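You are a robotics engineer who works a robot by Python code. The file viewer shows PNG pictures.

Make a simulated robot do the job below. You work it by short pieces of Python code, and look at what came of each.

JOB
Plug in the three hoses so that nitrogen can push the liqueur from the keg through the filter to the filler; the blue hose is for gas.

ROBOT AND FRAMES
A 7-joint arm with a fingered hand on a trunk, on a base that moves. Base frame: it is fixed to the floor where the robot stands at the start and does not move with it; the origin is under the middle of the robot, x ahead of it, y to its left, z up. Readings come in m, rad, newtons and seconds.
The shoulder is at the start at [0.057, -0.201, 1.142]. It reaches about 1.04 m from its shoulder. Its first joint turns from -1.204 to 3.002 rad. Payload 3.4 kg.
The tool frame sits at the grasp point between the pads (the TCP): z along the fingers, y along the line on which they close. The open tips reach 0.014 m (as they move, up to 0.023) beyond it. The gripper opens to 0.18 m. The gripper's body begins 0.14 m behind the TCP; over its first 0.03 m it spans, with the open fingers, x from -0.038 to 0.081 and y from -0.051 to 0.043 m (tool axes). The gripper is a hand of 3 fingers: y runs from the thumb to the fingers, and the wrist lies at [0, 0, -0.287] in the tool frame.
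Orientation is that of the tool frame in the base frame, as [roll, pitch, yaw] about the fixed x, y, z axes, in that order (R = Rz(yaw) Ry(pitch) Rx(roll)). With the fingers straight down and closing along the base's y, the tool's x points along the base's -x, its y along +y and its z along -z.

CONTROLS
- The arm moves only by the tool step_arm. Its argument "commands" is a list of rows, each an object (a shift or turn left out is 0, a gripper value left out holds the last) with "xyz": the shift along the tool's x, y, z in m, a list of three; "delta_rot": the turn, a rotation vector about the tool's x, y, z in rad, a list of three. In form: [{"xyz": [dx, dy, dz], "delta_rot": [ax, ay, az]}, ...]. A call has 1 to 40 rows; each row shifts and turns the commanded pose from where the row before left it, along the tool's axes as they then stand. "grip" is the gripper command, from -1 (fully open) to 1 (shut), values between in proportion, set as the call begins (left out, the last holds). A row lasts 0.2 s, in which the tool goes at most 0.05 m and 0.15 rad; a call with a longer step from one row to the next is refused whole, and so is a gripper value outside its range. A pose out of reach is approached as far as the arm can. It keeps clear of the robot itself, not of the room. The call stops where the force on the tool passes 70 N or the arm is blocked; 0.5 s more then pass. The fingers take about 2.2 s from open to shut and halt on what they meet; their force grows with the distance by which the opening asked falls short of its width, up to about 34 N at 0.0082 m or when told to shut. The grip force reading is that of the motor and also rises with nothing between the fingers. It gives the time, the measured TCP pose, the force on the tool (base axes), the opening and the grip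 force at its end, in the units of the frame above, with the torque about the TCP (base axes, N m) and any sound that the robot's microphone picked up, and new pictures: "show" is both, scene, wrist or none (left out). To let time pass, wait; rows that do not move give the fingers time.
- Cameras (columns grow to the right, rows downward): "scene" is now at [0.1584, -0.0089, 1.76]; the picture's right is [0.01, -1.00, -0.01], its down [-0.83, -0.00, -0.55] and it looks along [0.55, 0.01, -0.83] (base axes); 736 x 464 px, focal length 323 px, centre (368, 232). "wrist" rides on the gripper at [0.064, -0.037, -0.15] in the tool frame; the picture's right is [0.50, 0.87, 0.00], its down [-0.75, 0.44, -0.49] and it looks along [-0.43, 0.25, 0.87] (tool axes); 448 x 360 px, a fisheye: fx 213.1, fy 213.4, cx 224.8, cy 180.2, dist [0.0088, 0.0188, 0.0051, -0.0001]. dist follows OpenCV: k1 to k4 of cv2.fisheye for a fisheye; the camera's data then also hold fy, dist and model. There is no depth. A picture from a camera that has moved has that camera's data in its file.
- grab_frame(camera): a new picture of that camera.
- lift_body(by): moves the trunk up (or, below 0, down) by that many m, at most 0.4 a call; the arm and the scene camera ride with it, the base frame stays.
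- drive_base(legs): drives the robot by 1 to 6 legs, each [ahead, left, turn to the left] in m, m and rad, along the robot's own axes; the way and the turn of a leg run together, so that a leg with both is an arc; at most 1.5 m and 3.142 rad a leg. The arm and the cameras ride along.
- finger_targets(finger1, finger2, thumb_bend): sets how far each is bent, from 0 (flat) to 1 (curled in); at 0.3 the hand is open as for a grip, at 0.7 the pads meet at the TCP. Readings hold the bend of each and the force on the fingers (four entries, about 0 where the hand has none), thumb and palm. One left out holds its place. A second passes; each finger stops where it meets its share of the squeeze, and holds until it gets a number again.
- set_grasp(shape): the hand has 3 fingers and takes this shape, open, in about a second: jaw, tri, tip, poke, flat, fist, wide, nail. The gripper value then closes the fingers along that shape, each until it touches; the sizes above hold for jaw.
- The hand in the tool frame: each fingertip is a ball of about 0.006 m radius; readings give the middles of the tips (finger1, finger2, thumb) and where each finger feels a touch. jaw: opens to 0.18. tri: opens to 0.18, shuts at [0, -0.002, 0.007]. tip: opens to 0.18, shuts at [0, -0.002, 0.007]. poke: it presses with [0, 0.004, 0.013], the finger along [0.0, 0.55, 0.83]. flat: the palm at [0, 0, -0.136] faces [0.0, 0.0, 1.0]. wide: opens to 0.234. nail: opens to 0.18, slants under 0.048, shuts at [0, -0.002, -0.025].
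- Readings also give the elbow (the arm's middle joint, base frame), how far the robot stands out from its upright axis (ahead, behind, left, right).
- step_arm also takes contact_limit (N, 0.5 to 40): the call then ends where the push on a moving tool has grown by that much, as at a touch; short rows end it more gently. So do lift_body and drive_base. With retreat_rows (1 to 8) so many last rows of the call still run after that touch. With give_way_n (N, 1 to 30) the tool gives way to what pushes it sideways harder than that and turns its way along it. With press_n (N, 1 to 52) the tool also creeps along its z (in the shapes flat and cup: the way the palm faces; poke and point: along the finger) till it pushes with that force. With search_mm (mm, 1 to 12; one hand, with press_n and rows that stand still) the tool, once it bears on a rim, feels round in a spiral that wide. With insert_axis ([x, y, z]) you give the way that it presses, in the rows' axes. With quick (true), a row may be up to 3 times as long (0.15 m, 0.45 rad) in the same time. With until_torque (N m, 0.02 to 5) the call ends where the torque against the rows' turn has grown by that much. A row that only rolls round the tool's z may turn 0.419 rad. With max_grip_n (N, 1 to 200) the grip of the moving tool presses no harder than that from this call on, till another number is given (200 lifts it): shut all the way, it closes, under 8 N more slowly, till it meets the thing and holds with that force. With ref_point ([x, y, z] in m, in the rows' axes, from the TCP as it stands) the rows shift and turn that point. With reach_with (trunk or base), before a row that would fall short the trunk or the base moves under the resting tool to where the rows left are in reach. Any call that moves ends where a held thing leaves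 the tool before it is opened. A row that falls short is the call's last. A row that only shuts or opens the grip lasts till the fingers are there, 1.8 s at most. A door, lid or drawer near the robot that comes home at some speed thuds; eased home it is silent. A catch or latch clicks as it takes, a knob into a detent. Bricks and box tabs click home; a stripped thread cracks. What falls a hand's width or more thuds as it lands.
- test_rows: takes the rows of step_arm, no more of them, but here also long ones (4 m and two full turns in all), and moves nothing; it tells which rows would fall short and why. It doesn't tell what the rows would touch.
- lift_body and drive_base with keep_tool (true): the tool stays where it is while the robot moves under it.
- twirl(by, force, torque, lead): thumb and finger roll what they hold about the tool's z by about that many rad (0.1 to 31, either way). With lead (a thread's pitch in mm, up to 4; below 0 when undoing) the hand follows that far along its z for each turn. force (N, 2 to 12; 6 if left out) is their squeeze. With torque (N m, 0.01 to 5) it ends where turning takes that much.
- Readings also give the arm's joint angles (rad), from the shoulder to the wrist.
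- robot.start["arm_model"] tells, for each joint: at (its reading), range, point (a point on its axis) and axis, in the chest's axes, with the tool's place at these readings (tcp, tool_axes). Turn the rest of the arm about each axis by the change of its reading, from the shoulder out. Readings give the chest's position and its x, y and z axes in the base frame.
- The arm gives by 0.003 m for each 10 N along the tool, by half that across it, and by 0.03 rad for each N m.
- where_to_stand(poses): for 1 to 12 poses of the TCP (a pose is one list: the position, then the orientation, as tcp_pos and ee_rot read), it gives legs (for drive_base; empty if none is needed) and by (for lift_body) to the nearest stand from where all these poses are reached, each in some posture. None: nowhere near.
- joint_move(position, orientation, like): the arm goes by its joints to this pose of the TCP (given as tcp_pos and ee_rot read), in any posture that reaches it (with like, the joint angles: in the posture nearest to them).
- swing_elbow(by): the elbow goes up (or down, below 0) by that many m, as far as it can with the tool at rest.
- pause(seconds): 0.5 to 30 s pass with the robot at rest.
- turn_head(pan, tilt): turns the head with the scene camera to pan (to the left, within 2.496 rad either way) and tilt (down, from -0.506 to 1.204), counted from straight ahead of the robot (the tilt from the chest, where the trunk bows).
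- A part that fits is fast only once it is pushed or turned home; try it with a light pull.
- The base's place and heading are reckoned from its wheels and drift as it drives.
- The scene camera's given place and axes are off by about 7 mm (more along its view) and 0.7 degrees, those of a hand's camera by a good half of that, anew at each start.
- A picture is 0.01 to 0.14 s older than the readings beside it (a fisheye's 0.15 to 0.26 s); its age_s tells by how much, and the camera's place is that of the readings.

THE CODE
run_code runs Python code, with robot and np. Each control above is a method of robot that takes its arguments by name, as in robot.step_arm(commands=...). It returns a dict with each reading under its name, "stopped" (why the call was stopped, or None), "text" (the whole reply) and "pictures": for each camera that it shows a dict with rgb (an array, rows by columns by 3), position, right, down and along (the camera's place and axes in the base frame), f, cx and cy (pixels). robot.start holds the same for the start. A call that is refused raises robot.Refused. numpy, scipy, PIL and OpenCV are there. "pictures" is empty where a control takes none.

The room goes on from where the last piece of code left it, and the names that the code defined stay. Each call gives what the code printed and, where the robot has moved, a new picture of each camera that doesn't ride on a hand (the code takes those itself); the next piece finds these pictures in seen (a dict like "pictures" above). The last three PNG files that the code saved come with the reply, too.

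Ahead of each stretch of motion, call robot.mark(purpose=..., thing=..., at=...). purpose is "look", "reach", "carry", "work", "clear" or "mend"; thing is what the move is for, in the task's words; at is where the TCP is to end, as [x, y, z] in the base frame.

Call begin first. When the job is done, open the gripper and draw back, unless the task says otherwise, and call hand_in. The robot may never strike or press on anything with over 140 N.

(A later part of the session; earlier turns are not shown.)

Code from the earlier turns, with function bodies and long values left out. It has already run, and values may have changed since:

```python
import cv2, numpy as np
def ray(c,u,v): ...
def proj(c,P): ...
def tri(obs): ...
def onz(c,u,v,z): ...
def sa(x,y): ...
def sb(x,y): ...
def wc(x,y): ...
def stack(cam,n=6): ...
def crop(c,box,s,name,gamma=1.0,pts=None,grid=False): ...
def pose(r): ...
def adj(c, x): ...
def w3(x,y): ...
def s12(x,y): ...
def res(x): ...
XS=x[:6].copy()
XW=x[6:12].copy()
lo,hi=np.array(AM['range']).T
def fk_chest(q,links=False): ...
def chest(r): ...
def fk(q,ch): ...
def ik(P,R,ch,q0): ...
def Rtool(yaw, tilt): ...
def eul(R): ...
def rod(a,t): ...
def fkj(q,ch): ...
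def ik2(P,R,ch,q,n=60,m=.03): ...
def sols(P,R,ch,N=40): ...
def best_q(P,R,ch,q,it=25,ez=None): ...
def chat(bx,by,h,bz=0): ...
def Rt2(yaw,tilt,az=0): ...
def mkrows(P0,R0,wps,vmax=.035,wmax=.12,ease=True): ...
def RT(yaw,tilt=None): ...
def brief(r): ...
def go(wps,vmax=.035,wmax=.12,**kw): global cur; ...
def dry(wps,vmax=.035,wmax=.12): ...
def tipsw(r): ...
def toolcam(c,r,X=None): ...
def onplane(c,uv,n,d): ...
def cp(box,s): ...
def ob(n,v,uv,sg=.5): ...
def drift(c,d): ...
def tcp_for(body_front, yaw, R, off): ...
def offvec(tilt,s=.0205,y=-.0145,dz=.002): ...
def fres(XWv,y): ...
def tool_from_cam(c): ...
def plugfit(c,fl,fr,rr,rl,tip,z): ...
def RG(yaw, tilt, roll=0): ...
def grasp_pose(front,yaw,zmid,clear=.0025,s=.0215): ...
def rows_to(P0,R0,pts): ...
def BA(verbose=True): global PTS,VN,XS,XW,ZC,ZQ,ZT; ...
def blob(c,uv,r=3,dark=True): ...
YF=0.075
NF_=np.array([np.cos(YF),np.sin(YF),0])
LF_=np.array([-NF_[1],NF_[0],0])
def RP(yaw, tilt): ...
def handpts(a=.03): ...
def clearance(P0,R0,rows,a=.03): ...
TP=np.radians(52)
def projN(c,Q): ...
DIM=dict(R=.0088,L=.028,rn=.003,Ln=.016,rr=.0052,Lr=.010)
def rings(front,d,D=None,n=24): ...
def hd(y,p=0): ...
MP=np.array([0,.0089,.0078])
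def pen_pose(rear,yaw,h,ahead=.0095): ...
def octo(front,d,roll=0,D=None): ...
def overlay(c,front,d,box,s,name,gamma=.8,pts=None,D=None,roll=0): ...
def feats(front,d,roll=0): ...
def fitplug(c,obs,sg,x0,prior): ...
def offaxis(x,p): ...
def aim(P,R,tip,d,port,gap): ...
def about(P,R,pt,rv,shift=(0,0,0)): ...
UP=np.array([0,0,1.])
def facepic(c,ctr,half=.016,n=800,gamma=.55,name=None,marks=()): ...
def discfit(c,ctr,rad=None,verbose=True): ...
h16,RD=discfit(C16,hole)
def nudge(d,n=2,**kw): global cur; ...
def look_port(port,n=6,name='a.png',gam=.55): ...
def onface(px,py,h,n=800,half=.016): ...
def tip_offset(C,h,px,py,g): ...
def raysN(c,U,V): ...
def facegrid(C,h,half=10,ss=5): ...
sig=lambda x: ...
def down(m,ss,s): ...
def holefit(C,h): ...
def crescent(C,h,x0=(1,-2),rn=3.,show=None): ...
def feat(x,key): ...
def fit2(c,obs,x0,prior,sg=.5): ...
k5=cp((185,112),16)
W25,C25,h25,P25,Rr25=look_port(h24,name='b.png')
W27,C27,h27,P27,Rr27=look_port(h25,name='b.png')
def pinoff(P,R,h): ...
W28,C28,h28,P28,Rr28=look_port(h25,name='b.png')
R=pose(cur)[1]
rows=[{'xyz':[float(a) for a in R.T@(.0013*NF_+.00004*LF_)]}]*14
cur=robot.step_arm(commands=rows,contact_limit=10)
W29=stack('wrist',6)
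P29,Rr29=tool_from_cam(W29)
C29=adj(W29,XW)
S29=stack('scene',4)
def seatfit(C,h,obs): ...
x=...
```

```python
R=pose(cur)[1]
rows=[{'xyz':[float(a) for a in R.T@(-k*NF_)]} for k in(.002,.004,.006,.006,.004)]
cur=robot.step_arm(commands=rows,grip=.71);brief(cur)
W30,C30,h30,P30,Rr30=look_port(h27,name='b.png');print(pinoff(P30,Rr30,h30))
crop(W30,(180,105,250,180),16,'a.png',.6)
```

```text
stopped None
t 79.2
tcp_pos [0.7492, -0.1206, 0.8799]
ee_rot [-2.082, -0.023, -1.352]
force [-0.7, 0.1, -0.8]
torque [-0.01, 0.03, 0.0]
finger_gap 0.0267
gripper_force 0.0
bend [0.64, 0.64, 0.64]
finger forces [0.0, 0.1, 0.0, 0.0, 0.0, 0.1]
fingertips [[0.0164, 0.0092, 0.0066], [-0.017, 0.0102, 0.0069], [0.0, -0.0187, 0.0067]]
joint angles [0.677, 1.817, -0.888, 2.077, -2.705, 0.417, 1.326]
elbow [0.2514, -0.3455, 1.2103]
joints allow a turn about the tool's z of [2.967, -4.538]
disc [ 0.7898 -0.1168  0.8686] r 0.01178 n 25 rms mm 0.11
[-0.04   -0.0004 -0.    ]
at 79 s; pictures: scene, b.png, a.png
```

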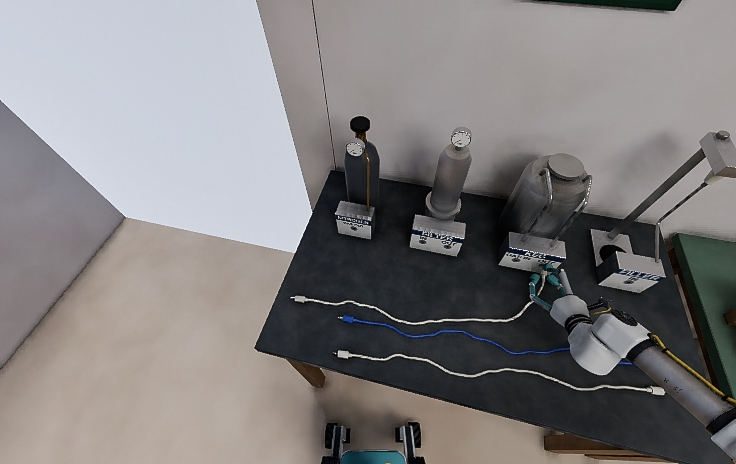

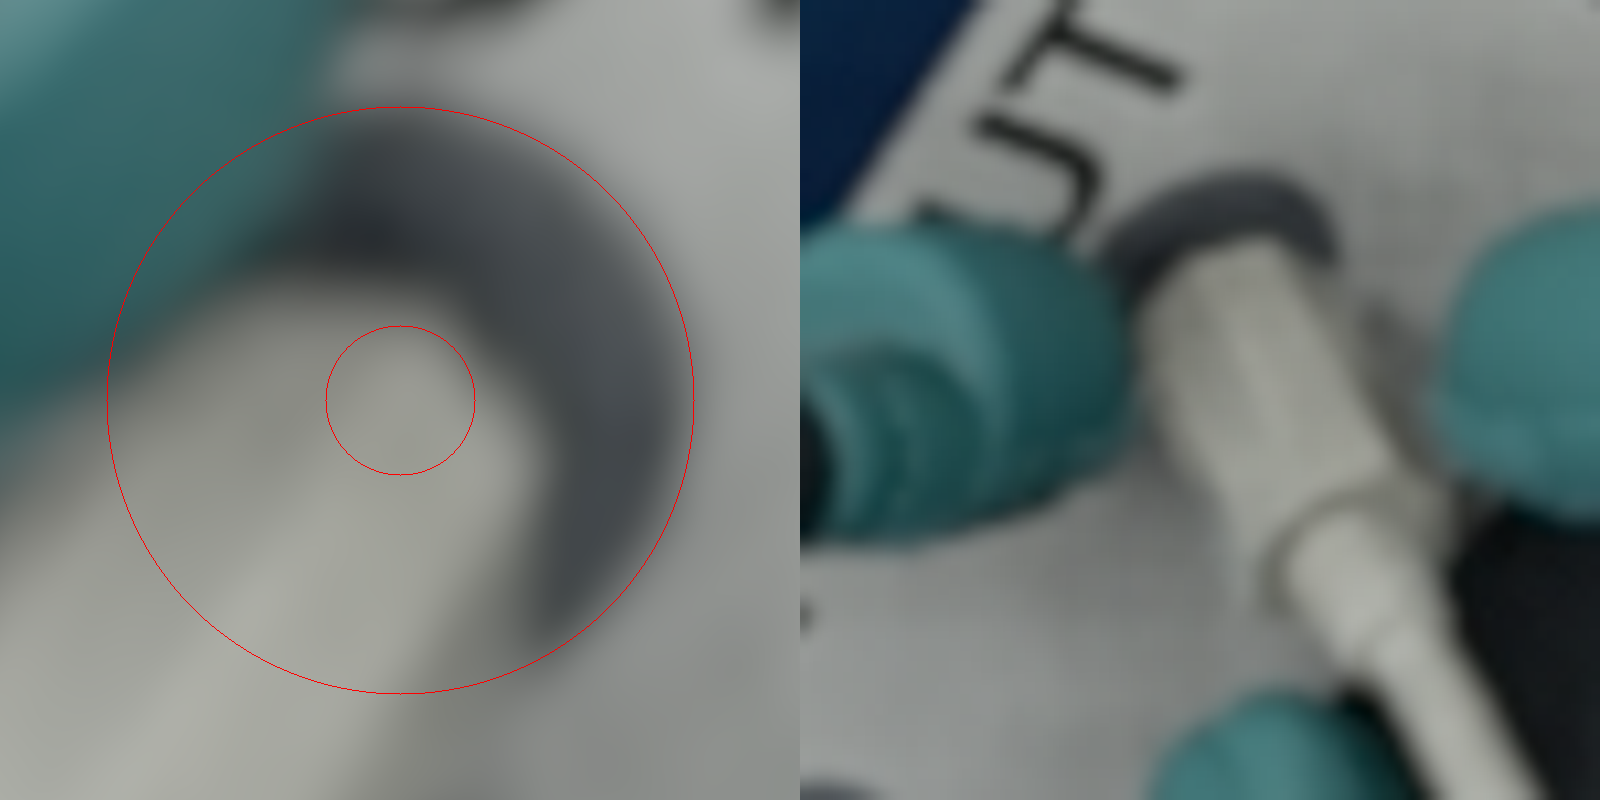

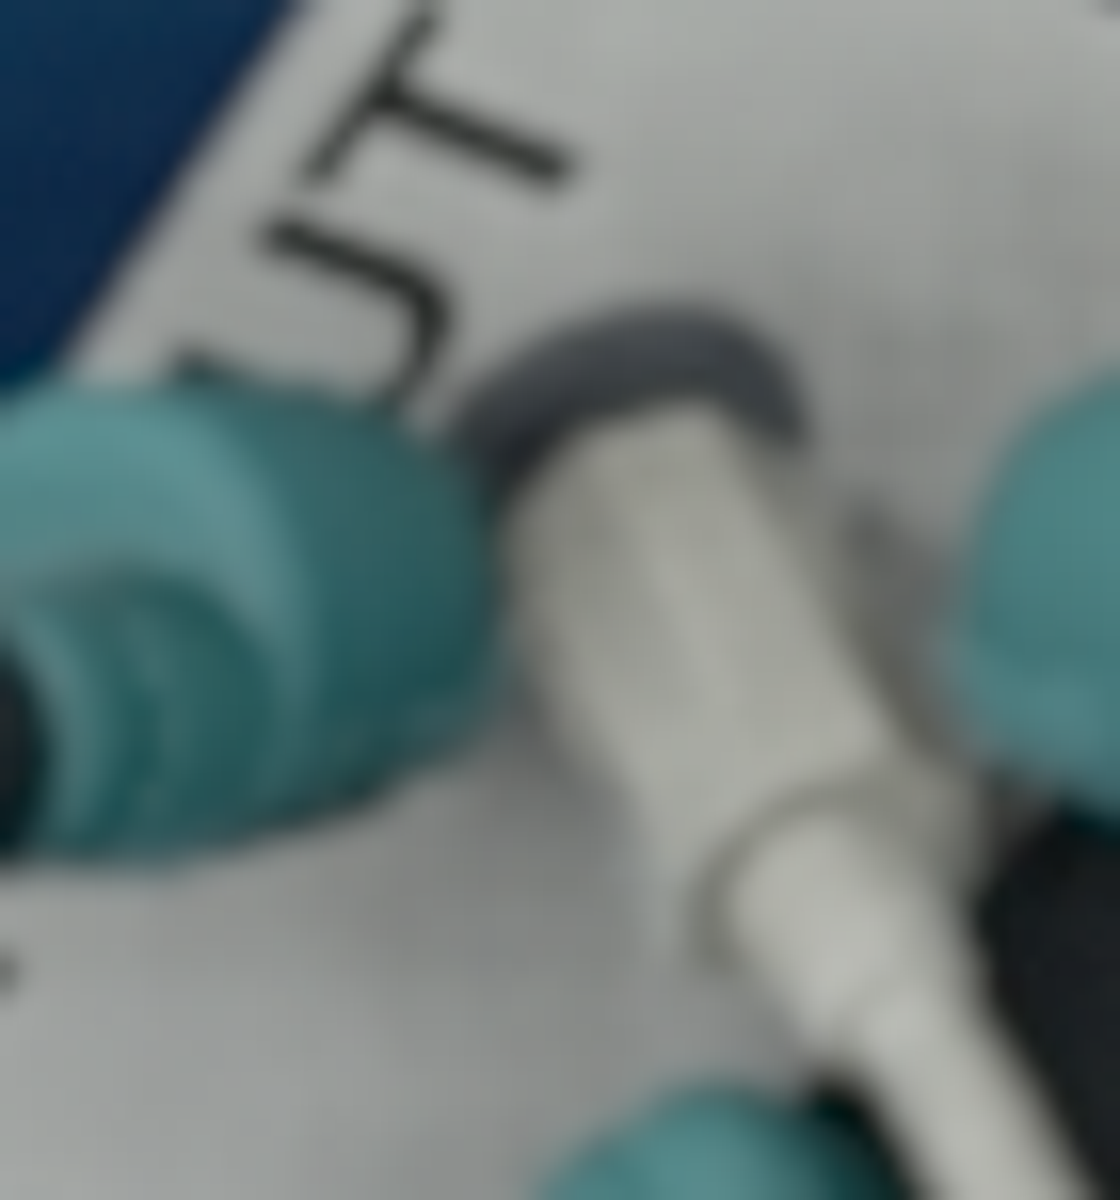

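```python
nudge(-.0028*UP-.0015*NF_,n=1)
cur=robot.finger_targets(finger1=.71,finger2=.71);brief(cur)
W31=stack('wrist',3);P31,Rr31=tool_from_cam(W31);print(pinoff(P31,Rr31,h27))
crop(W31,(180,105,255,195),13,'a.png',.6)
```

```text
stopped None
t 80.9
tcp_pos [0.7451, -0.1201, 0.8746]
ee_rot [-2.088, -0.025, -1.353]
force [-5.7, -1.3, 0.0]
torque [-0.05, 0.03, -0.13]
finger_gap 0.0099
gripper_force 12.8
bend [0.68, 0.7, 0.64]
finger forces [15.1, 10.6, 0.0, 0.0, 0.0, 0.0]
fingertips [[0.0082, 0.0036, 0.0093], [-0.0056, 0.0004, 0.0072], [0.0, -0.0187, 0.0067]]
joint angles [0.686, 1.817, -0.904, 2.087, -2.719, 0.426, 1.339]
elbow [0.2493, -0.3467, 1.2108]
mean force [-3.39, -0.75, 0.19]
touch [[0.009, 0.0019, 0.0151], [-0.002, 0.0005, 0.007], None]
[-0.039  -0.0006 -0.0019]
at 81 s; pictures: scene, a.png
```

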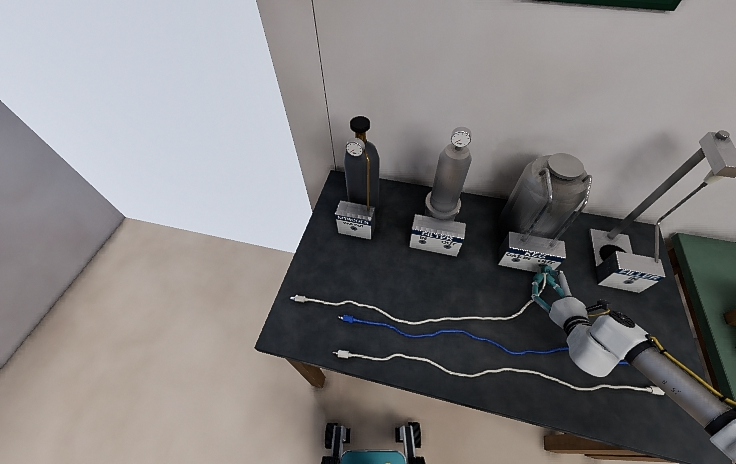

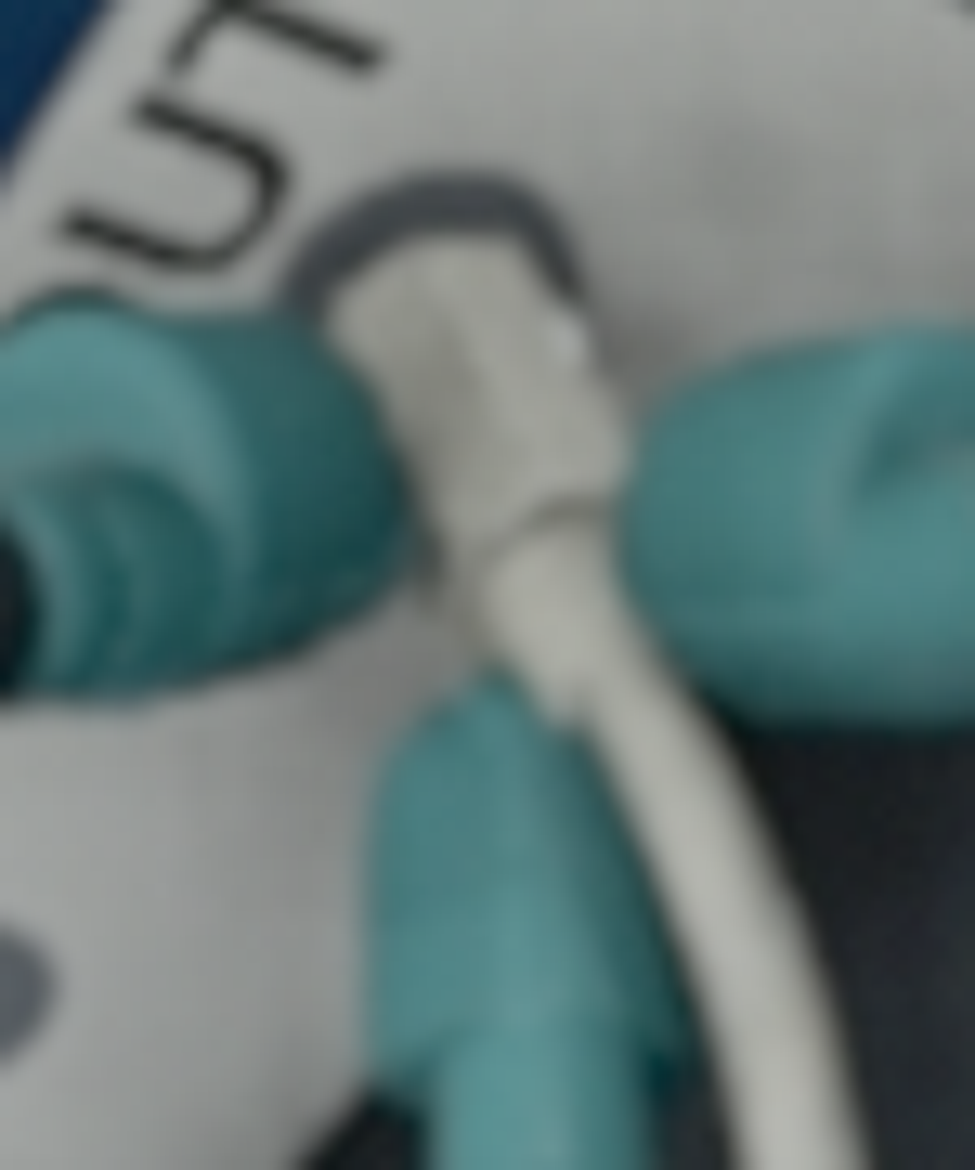

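```python
import inspect
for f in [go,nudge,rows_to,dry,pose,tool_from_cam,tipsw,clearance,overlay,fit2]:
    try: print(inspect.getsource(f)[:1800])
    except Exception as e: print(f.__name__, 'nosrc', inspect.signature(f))
W,C,h,P,R=look_port(h27,name='a.png')
crop(W,(120,60,340,260),4,'b.png',.7)
S=stack('scene',4);crop(S,(300,60,620,320),3,'c.png',.8)
```

```text
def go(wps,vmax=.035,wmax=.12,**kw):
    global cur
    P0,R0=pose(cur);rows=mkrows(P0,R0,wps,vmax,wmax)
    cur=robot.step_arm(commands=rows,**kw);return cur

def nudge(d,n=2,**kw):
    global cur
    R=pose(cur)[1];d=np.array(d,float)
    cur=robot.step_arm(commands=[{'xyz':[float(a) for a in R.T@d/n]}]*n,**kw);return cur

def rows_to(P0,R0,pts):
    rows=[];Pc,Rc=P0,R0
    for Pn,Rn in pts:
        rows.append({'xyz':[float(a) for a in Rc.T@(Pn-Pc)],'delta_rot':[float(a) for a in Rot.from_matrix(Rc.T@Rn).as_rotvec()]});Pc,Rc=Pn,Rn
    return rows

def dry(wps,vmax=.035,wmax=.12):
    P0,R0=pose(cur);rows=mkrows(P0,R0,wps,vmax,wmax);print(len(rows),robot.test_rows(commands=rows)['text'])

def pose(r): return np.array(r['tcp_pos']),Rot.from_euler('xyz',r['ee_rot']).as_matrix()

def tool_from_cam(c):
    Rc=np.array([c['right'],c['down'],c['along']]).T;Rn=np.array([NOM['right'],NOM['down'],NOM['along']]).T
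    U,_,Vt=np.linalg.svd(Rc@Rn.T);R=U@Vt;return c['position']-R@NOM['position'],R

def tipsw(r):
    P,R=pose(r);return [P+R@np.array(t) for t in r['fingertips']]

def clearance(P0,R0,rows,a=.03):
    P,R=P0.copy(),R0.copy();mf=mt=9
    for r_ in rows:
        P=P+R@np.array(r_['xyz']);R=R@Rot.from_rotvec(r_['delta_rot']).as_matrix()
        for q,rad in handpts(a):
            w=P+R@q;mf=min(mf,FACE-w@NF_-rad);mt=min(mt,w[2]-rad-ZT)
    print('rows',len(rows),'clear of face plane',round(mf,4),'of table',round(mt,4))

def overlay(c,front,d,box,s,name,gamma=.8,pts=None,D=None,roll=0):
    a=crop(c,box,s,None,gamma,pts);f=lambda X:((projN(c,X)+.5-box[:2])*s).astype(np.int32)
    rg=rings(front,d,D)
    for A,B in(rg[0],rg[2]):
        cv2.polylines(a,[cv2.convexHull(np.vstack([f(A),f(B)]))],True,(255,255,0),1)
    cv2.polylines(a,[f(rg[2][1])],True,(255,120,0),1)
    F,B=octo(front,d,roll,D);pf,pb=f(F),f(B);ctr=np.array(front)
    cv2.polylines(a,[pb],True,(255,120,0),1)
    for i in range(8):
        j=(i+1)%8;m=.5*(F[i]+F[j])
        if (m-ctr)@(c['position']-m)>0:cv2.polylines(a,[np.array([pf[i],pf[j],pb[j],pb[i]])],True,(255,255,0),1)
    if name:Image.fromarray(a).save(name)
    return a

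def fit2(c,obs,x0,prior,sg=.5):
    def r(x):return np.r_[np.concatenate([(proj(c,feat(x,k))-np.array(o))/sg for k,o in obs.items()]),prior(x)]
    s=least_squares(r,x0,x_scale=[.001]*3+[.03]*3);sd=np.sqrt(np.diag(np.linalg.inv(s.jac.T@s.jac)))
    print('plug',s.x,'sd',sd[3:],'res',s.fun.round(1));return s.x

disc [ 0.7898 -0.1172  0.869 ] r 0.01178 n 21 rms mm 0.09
at 81 s; pictures: a.png, b.png, c.png
```

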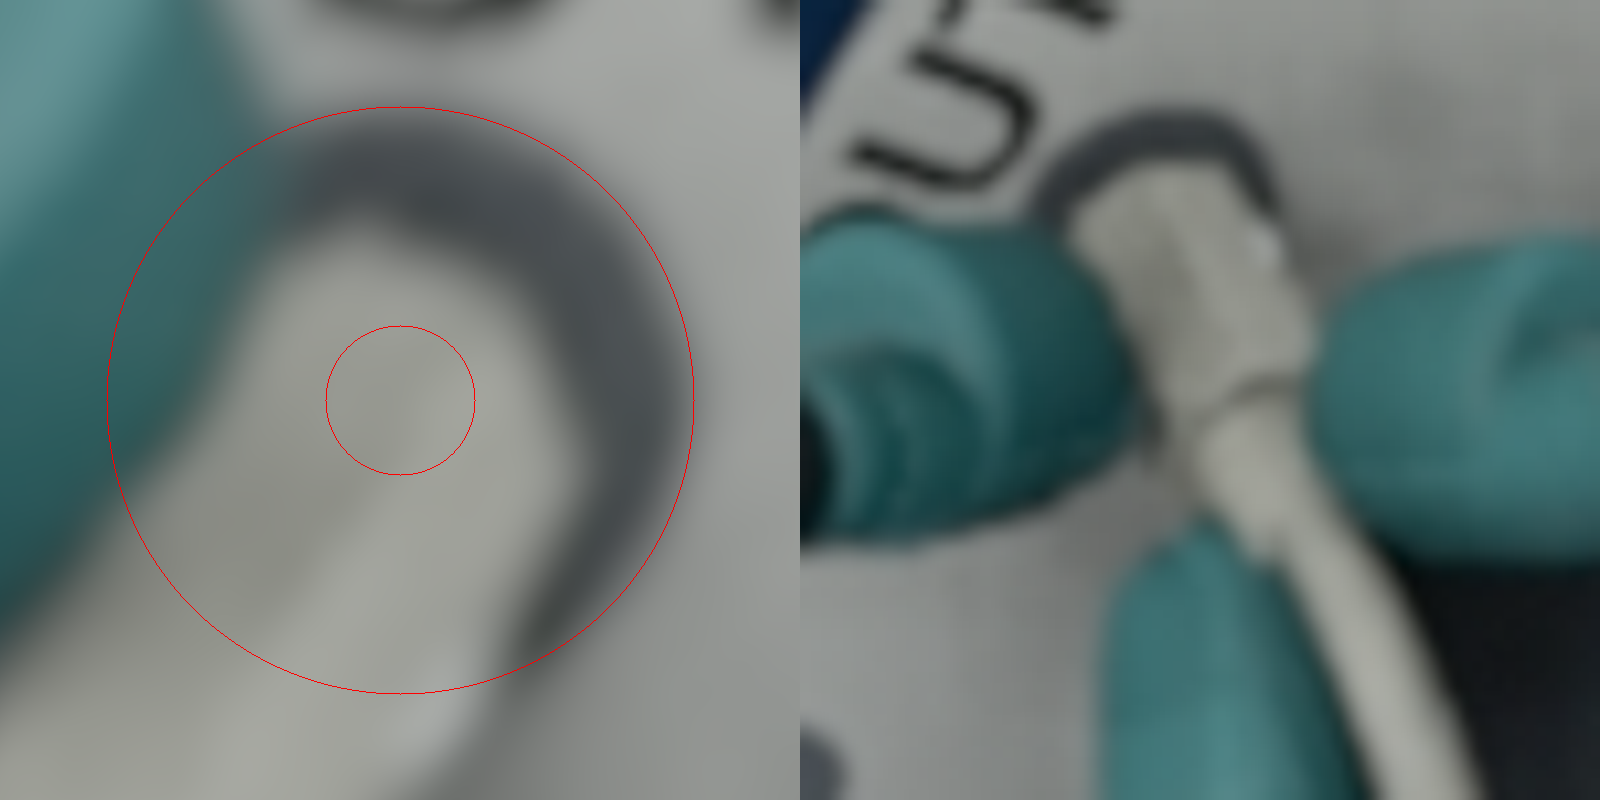

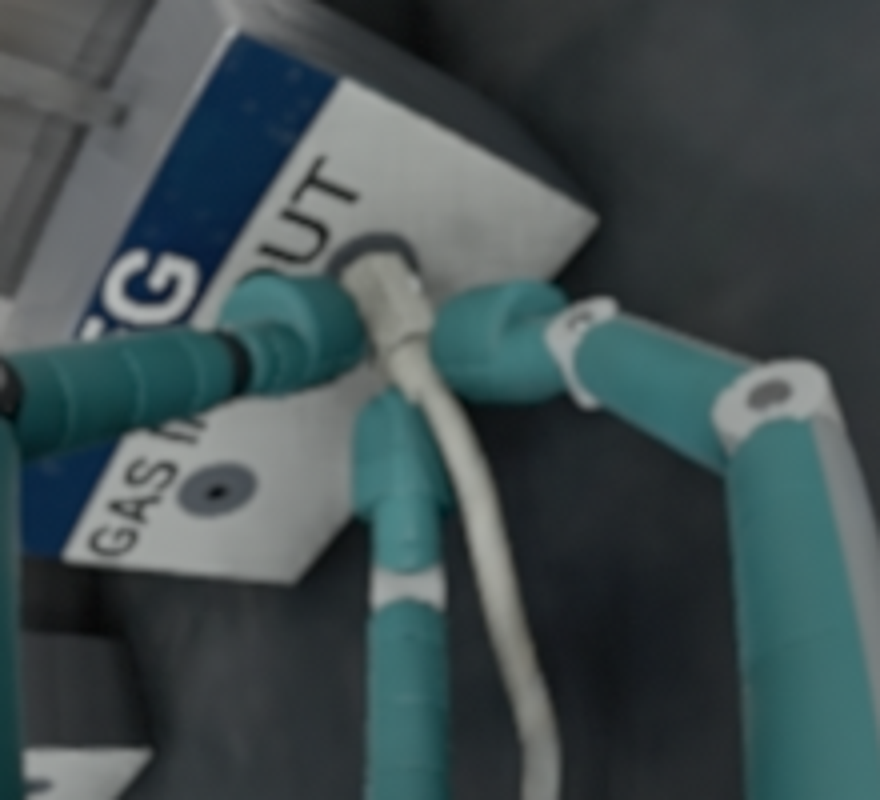

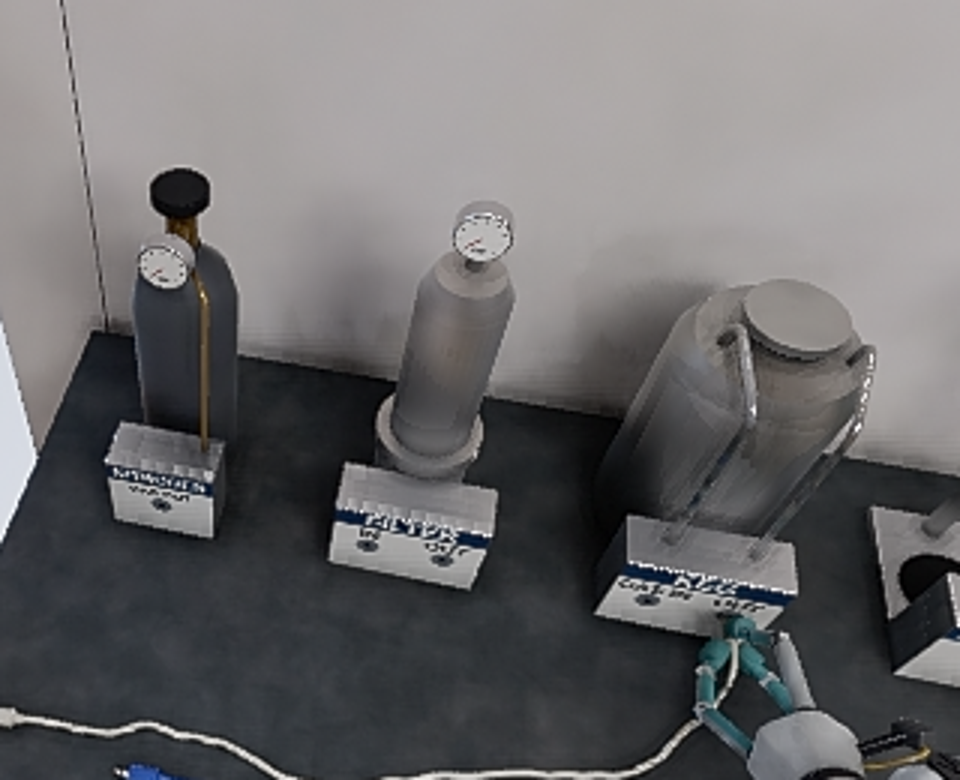

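```python
P0,R0=pose(cur)
robot.mark(purpose='work',thing='white hose plug into keg OUT',at=[float(a) for a in P0+NF_*.008])
r=nudge(NF_*.008,4,contact_limit=14)
print(cur['text'])
W,C,h,P,R=look_port(h27,name='a.png');print(pinoff(P,R,h))
```

```text
t: 82.5
tcp_pos: [0.7518, -0.1202, 0.8743]
ee_rot: [-2.089, -0.021, -1.352]
force: [-9.8, -1.7, -0.3]
torque: [0.02, 0.17, -0.11]
finger_gap: 0.0116
gripper_force: 13.6
shape: fingers
bend: [0.69, 0.7, 0.64]
finger forces: [18.0, 9.1, 0.0, 0.0, 0.0, 0.0]
fingertips: [[0.0078, 0.0056, 0.0075], [-0.0059, 0.0008, 0.0054], [0.0, -0.0187, 0.0067]]
touch: [[0.009, 0.0036, 0.0124], [-0.0031, 0.0021, 0.0069], -]
joint angles: [0.665, 1.803, -0.878, 2.061, -2.684, 0.417, 1.304]
elbow: [0.2539, -0.344, 1.2058]
joints allow a turn about the tool's z of: [2.094, -4.538]
trunk travel left (down, up): [-0.249, 0.293]
robot x, y, heading: [0.0368, 0.1919, 0.309]
stands out: [0.609, 0.268, 0.263, 0.659]
chest position: [0.077, 0.1999, 1.1436]
chest axes: [[0.9446, 0.3031, -0.1258], [-0.3048, 0.9524, 0.006], [0.1216, 0.0326, 0.992]]
head pan, tilt: [0.007, 0.981]
heard: snap
disc [ 0.7899 -0.1178  0.8698] r 0.01178 n 9 rms mm 0.05
[-0.0346  0.0007 -0.0013]
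at 83 s; pictures: scene, a.png
```

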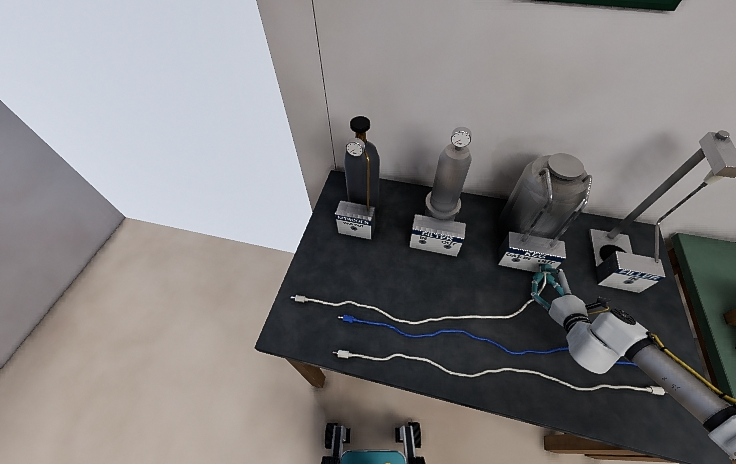

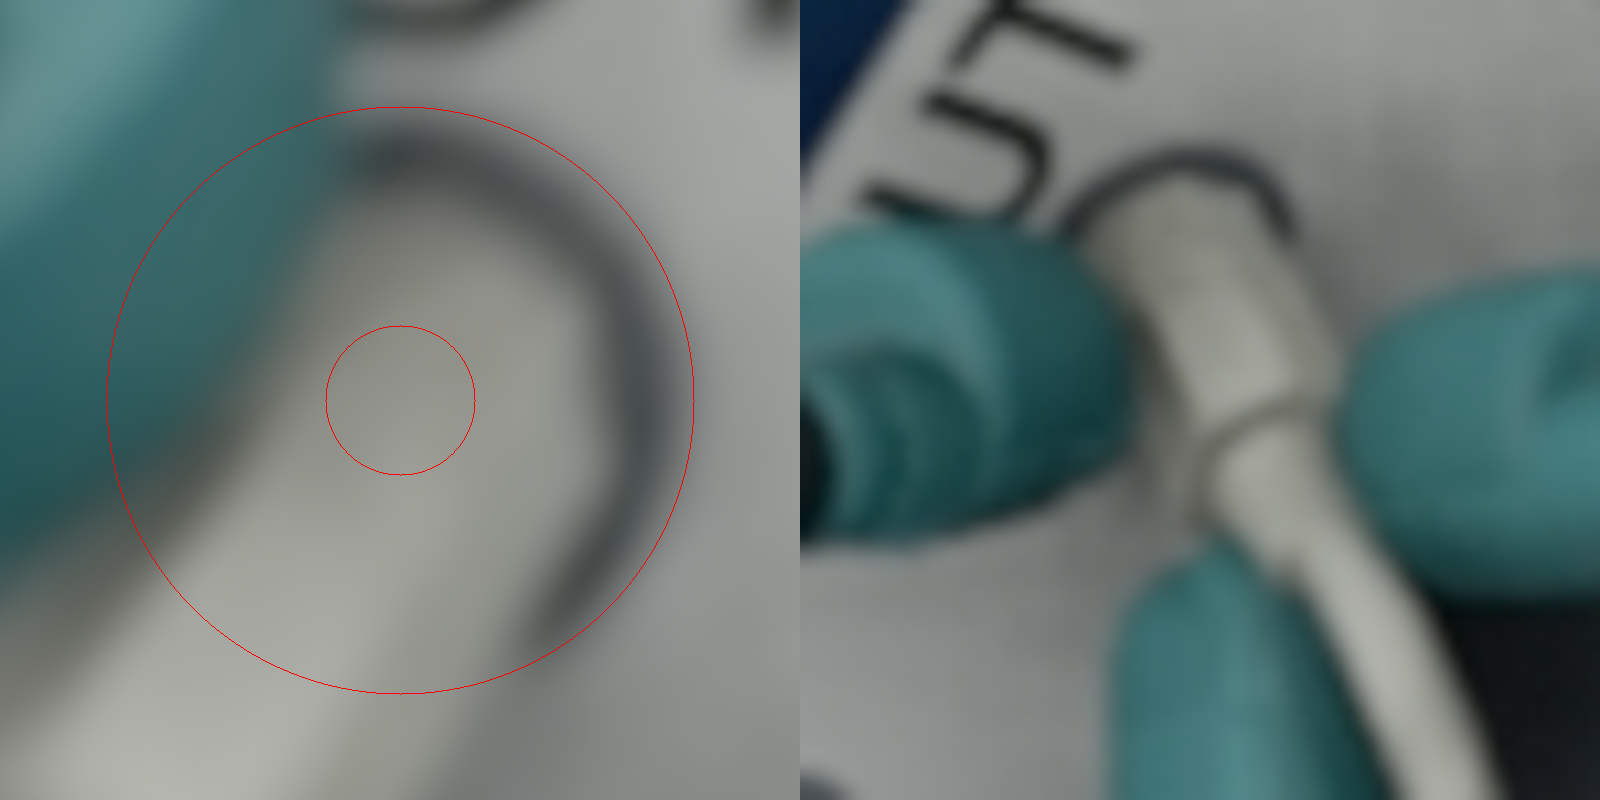

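```python
P0,R0=pose(cur)
robot.mark(purpose='work',thing='light pull on the plug in keg OUT',at=[float(a) for a in P0-NF_*.008])
r=nudge(-NF_*.008,3)
print(cur['text'])
W,C,h,P,R=look_port(h27,name='a.png');print(pinoff(P,R,h))
```

```text
t: 83.7
tcp_pos: [0.7482, -0.1179, 0.8723]
ee_rot: [-2.087, -0.02, -1.352]
force: [1.9, 2.4, -0.2]
torque: [0.04, 0.08, -0.05]
finger_gap: 0.0091
gripper_force: 10.1
shape: fingers
bend: [0.68, 0.71, 0.64]
finger forces: [12.2, 8.0, 0.0, 0.0, 0.0, 0.1]
fingertips: [[0.0095, 0.002, 0.0077], [-0.0046, -0.0008, 0.0065], [0.0, -0.0187, 0.0067]]
touch: [[0.0115, -0.0002, 0.0131], [0.0005, -0.0005, 0.0063], -]
joint angles: [0.686, 1.81, -0.902, 2.079, -2.714, 0.422, 1.332]
elbow: [0.252, -0.3485, 1.2094]
joints allow a turn about the tool's z of: [2.967, -4.538]
trunk travel left (down, up): [-0.249, 0.293]
robot x, y, heading: [0.037, 0.1919, 0.31]
stands out: [0.606, 0.267, 0.263, 0.66]
chest position: [0.0788, 0.2011, 1.1428]
chest axes: [[0.9443, 0.3034, -0.1276], [-0.305, 0.9523, 0.0068], [0.1236, 0.0325, 0.9918]]
head pan, tilt: [0.007, 0.981]
Traceback (most recent call last):
  File "code67", line 5, in <module>
    W,C,h,P,R=look_port(h27,name='a.png');print(pinoff(P,R,h))
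              ~~~~~~~~~^^^^^^^^^^^^^^^^^^
  File "code51", line 7, in look_port
    W=stack('wrist',n);C=adj(W,XW);h,_=discfit(C,port,RD);P,R=tool_from_cam(W)
                                       ~~~~~~~^^^^^^^^^^^
  File "code50", line 25, in discfit
    s=least_squares(lambda x:np.r_[np.hypot(E[:,0]-x[0],E[:,1]-x[1])-x[2],(x[2]-r0)*(30 if rad else 0)]*1000,[0,0,r0],loss='soft_l1',f_scale=.2,x_scale=.001)
  File "code50", line 25, in <lambda>
    s=least_squares(lambda x:np.r_[np.hypot(E[:,0]-x[0],E[:,1]-x[1])-x[2],(x[2]-r0)*(30 if rad else 0)]*1000,[0,0,r0],loss='soft_l1',f_scale=.2,x_scale=.001)
                                            ~^^^^^
IndexError: too many indices for array: array is 1-dimensional, but 2 were indexed
at 84 s; pictures: scene
```

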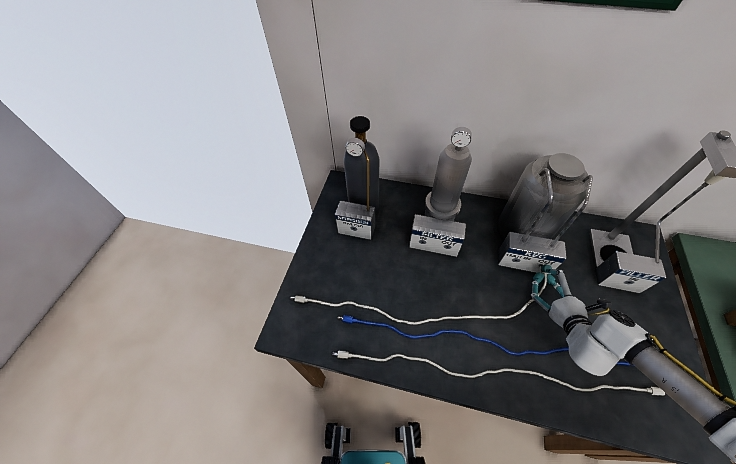

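```python
r=nudge(-NF_*.003,1)
brief(cur);print(cur['text'].split('head pan')[1])
W=stack('wrist',4);crop(W,(180,108,255,183),800/75,'a.png',.7);
```

```text
stopped stopped in row 1: the held thing left the tool; the commanded pose is now the measured one
t 84.9
tcp_pos [0.7464, -0.121, 0.8788]
ee_rot [-2.077, -0.024, -1.35]
force [2.2, 0.0, 1.7]
torque [0.02, -0.13, -0.03]
finger_gap 0.0033
gripper_force 3.4
bend [0.74, 0.71, 0.64]
finger forces [6.3, 0.0, 0.1, 0.0, 0.1, 0.0]
fingertips [[-0.0046, -0.0021, 0.0022], [0.0027, 0.0126, 0.0064], [0.0, -0.0187, 0.0067]]
joint angles [0.7, 1.82, -0.915, 2.089, -2.733, 0.421, 1.349]
elbow [0.2475, -0.3483, 1.2094]
touch [[-0.0015, 0.0012, 0.0059], None, None]
joints allow a turn about the tool's z of [2.967, -4.538]
stopped in row 1 the held thing left the tool; the commanded pose is now the measured one
, tilt: [0.007, 0.981]
stopped in row 1: the held thing left the tool; the commanded pose is now the measured one
at 85 s; pictures: scene, a.png
```

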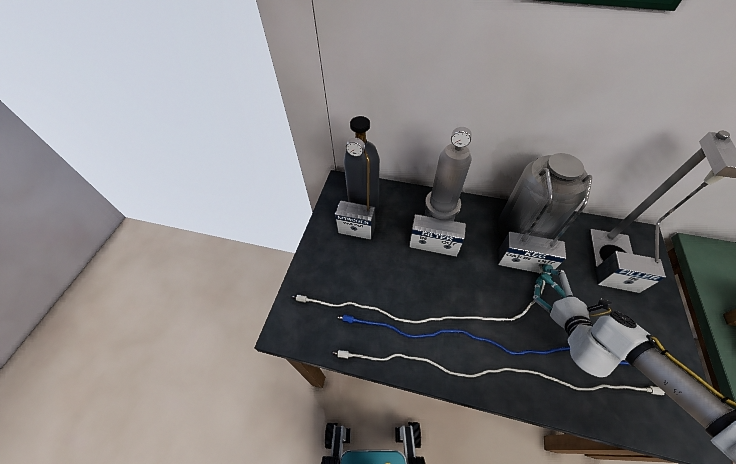

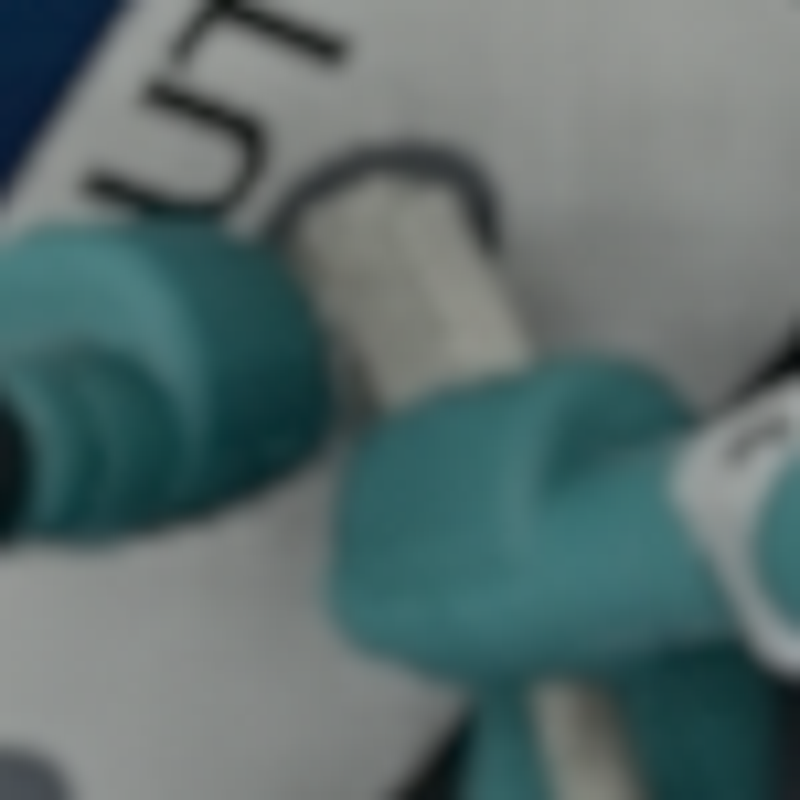

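```python
S=stack('scene',8);CS=adj(S,XS)
names=['c_Al','c_bl','c_Bl','c_br','c_Br']
for n in names: print(n,PTS[n],proj(CS,PTS[n]))
crop(S,(280,280,380,370),10,'a.png',.8,pts=[proj(CS,PTS[n]) for n in names]);
print(DIM,MP,TP)
```

```text
c_Al [0.4776 0.5618 0.83  ] [299.3129 298.393 ]
c_bl [0.4637 0.401  0.83  ] [347.5209 318.4861]
c_Bl [0.3661 0.3797 0.83  ] [342.6102 353.9393]
c_br [ 0.5838 -0.4013  0.83  ] [647.05   366.4151]
c_Br [ 0.5282 -0.4172  0.83  ] [657.1321 390.4958]
{'R': 0.0092, 'L': 0.028, 'rn': 0.003, 'Ln': 0.0152, 'rr': 0.0058, 'Lr': 0.01} [0.     0.0089 0.0078] 0.9075712110370514
at 85 s; pictures: a.png
```

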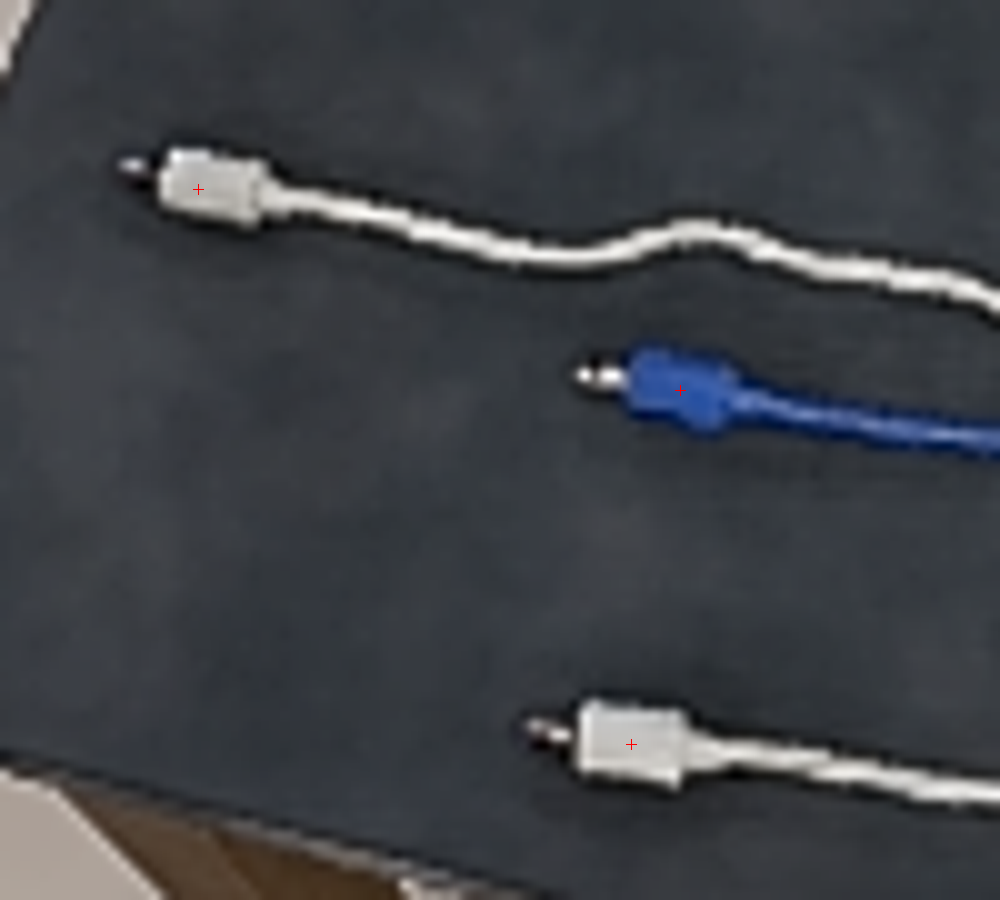

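```python
k10=cp((280,280,380,370),10)
fa=onz(CS,*k10(160,178),.829);ra=onz(CS,*k10(265,197),.829);ta=onz(CS,*k10(120,165),.829)
print(fa,ra,ta,np.arctan2(*(fa-ra)[1::-1]),np.arctan2(*(ta-ra)[1::-1]),np.linalg.norm(fa-ra))
cA=.5*(fa+ra);yA=1.72;rearA=cA-.014*hd(yA)
Pg,Rg=pen_pose(rearA,yA,.8315);print(Pg)
P0,R0=pose(cur)
Ph=Pg+[0,0,.03]-.012*hd(yA)
wps=[(P0-NF_*.03+[0,0,.035],R0),(np.array([.62,.05,.96]),RP(.65,TP)),(np.array([.5,.4,.94]),RP(1.45,TP)),(Ph,Rg)]
dry(wps,vmax=.045,wmax=.12)
q=np.array(cur['joint angles']);ch=chest(cur)
for P_,R_ in wps:
    q,e,pts=best_q(P_,R_,ch,q);print(q,round(e,4),pts[3])
print(lo,hi)
```

```text
[0.4776 0.5748 0.829 ] [0.4817 0.5417 0.829 ] [0.4777 0.5882 0.829 ] 1.6946278054337383 1.6563842728938971 0.033332255531445
[0.4804 0.5531 0.8433]
19 every row is in reach
fingertips at the last pose, as now bent (base frame): [[0.477, 0.544, 0.869], [0.486, 0.539, 0.856], [0.48, 0.558, 0.88]]
[ 1.4701  1.8852 -1.5304  2.1039 -2.3115  0.442   0.7959] 0.0001 [ 0.1861 -0.364   1.1618]
[ 1.0307  1.8621 -0.996   2.2847 -1.6879  0.5083  0.2605] 0.0002 [ 0.2149 -0.3553  1.2068]
[ 1.2387  0.8891 -1.092   2.137  -1.7699  0.9081  0.0205] 0.0001 [ 0.4714 -0.1728  1.0374]
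[ 1.3018  0.5228 -1.3404  1.7352 -1.6202  0.7782 -0.3593] 0.0002 [ 0.5134 -0.0377  1.0139]
[-1.1519 -0.4014 -2.5656  0.0349 -2.8623 -2.0071 -3.002 ] [2.9671 2.5656 2.5656 2.5133 2.8623 2.0071 3.002 ]
at 85 s; pictures: scene
```

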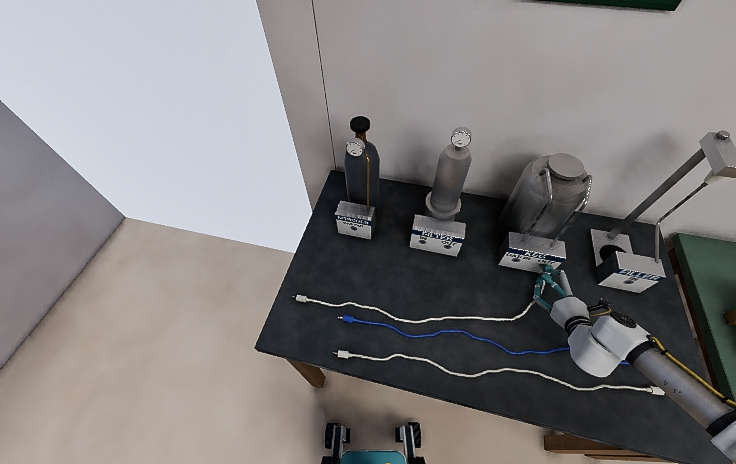

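```python
P0,R0=pose(cur)
robot.mark(purpose='clear',thing='white hose plug in keg OUT',at=[float(a) for a in wps[0][0]])
rows=[{'xyz':[0,0,0]}]*2+mkrows(P0,R0,wps[:1],.02,.12)
cur=robot.step_arm(commands=rows,grip=.69);brief(cur)
W=stack('wrist',4);crop(W,(120,60,340,260),4,'b.png',.7)
if cur['stopped'] is None and np.linalg.norm(cur['force'])<3:
    robot.mark(purpose='reach',thing='left plug of the far white hose',at=[float(a) for a in Ph])
    go(wps[1:],vmax=.045,wmax=.12);brief(cur)
    W=stack('wrist',6);crop(W,(150,80,300,230),6,'a.png',.7)
```

```text
stopped None
t 87.5
tcp_pos [0.7147, -0.1223, 0.9116]
ee_rot [-2.084, -0.023, -1.351]
force [-0.3, 0.3, 0.2]
torque [-0.01, 0.0, 0.0]
finger_gap 0.0285
gripper_force 0.0
bend [0.64, 0.64, 0.64]
finger forces [0.0, 0.0, 0.0, 0.0, 0.0, 0.0]
fingertips [[0.0182, 0.0104, 0.0073], [-0.0184, 0.0105, 0.0074], [-0.0001, -0.0199, 0.0071]]
joint angles [0.773, 1.939, -0.951, 2.183, -2.646, 0.407, 1.325]
elbow [0.2121, -0.3472, 1.2437]
joints allow a turn about the tool's z of [3.142, -4.538]
stopped None
t 93.0
tcp_pos [0.4851, 0.5396, 0.8702]
ee_rot [-2.232, -0.005, 0.144]
force [-0.3, -0.4, 0.7]
torque [0.01, 0.0, -0.02]
finger_gap 0.0285
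gripper_force 0.1
bend [0.64, 0.64, 0.64]
finger forces [0.0, 0.0, 0.0, 0.1, 0.0, 0.1]
fingertips [[0.0182, 0.0104, 0.0073], [-0.0184, 0.0105, 0.0074], [-0.0001, -0.0199, 0.0071]]
joint angles [1.023, 0.424, -0.969, 1.756, -1.829, 1.058, -0.4]
elbow [0.4768, -0.0184, 0.9281]
joints allow a turn about the tool's z of [4.014, -2.618]
at 93 s; pictures: scene, b.png, a.png
```

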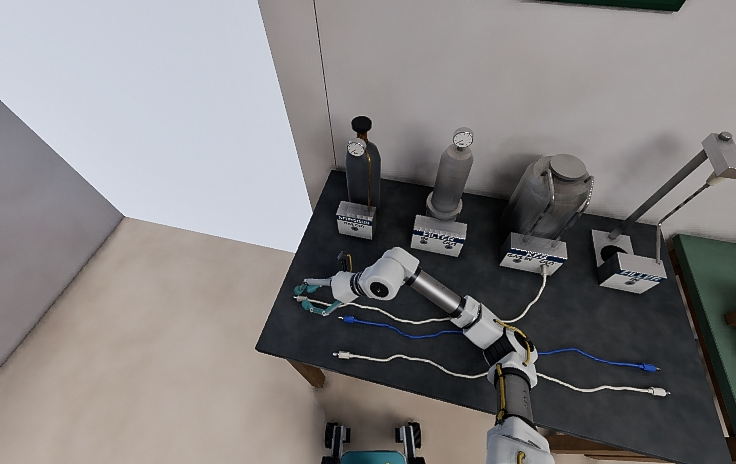

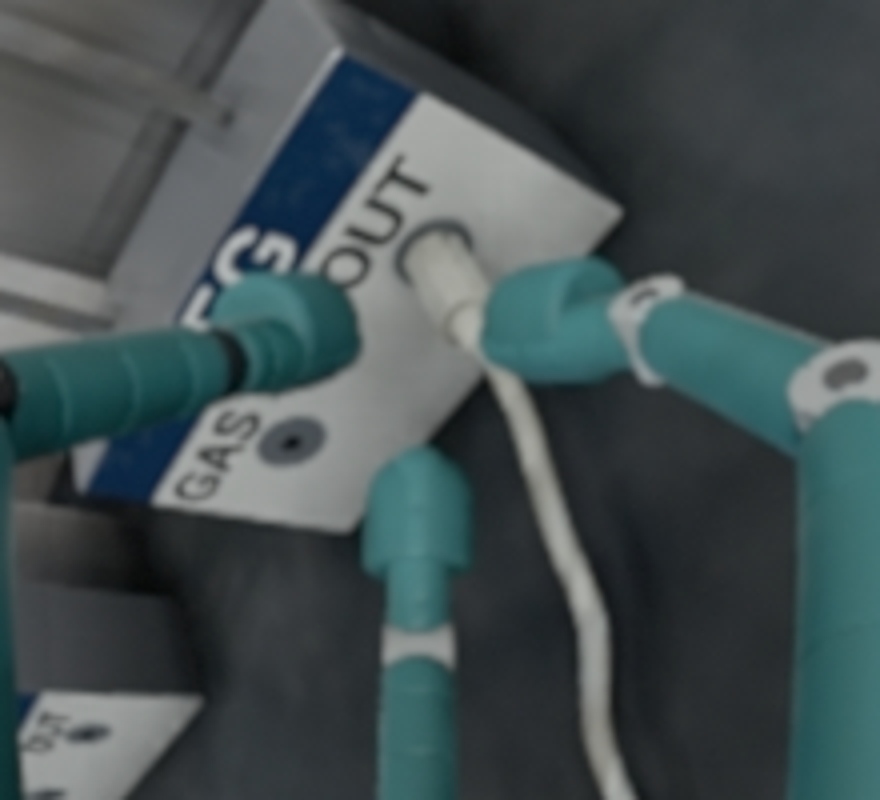

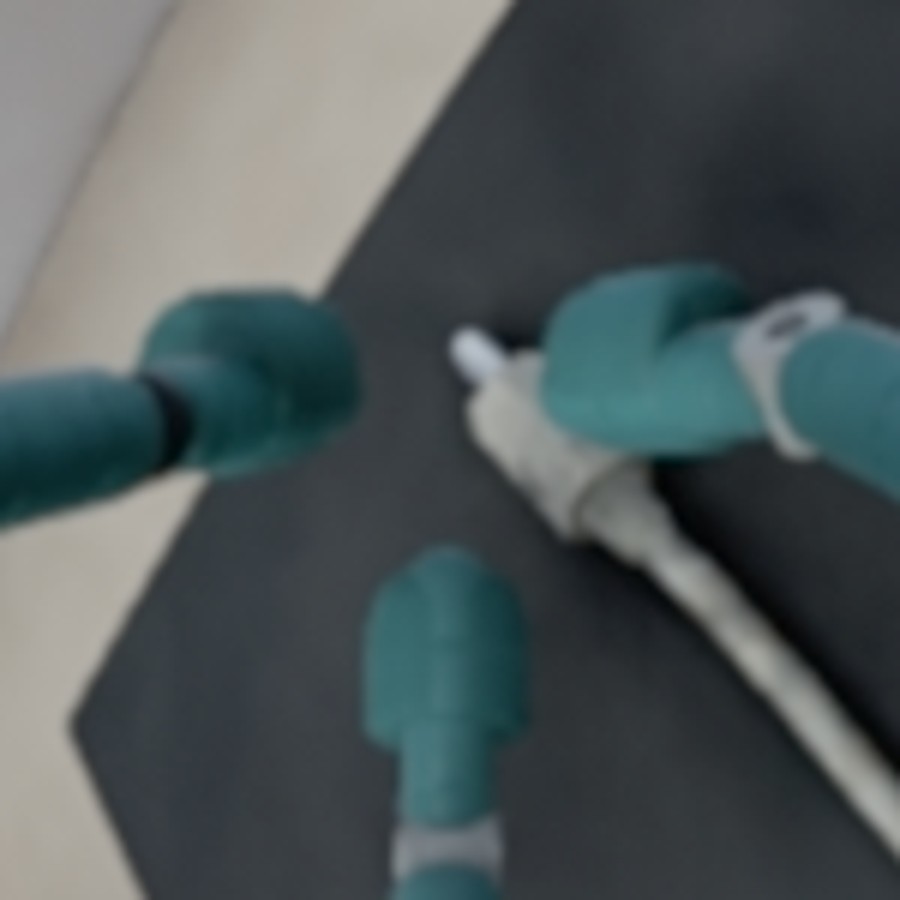

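```python
cur=robot.swing_elbow(by=.08);brief(cur)
W=stack('wrist',8);C=adj(W,XW);box=(200,115,290,205);crop(W,box,10,'a.png',.7)
print(tool_from_cam(W)[0])
```

```text
stopped None
t 94.1
tcp_pos [0.4851, 0.54, 0.8704]
ee_rot [-2.234, -0.006, 0.144]
force [0.6, -0.7, 1.0]
torque [0.0, -0.03, -0.04]
finger_gap 0.0285
gripper_force 0.0
bend [0.64, 0.64, 0.64]
finger forces [0.0, 0.0, 0.1, 0.0, 0.0, 0.0]
fingertips [[0.0182, 0.0104, 0.0073], [-0.0184, 0.0105, 0.0074], [-0.0001, -0.0199, 0.0071]]
joint angles [1.271, 0.518, -1.297, 1.751, -1.669, 0.81, -0.339]
elbow [0.5079, -0.0347, 1.0028]
[0.485  0.5396 0.8706]
at 94 s; pictures: scene, a.png
```

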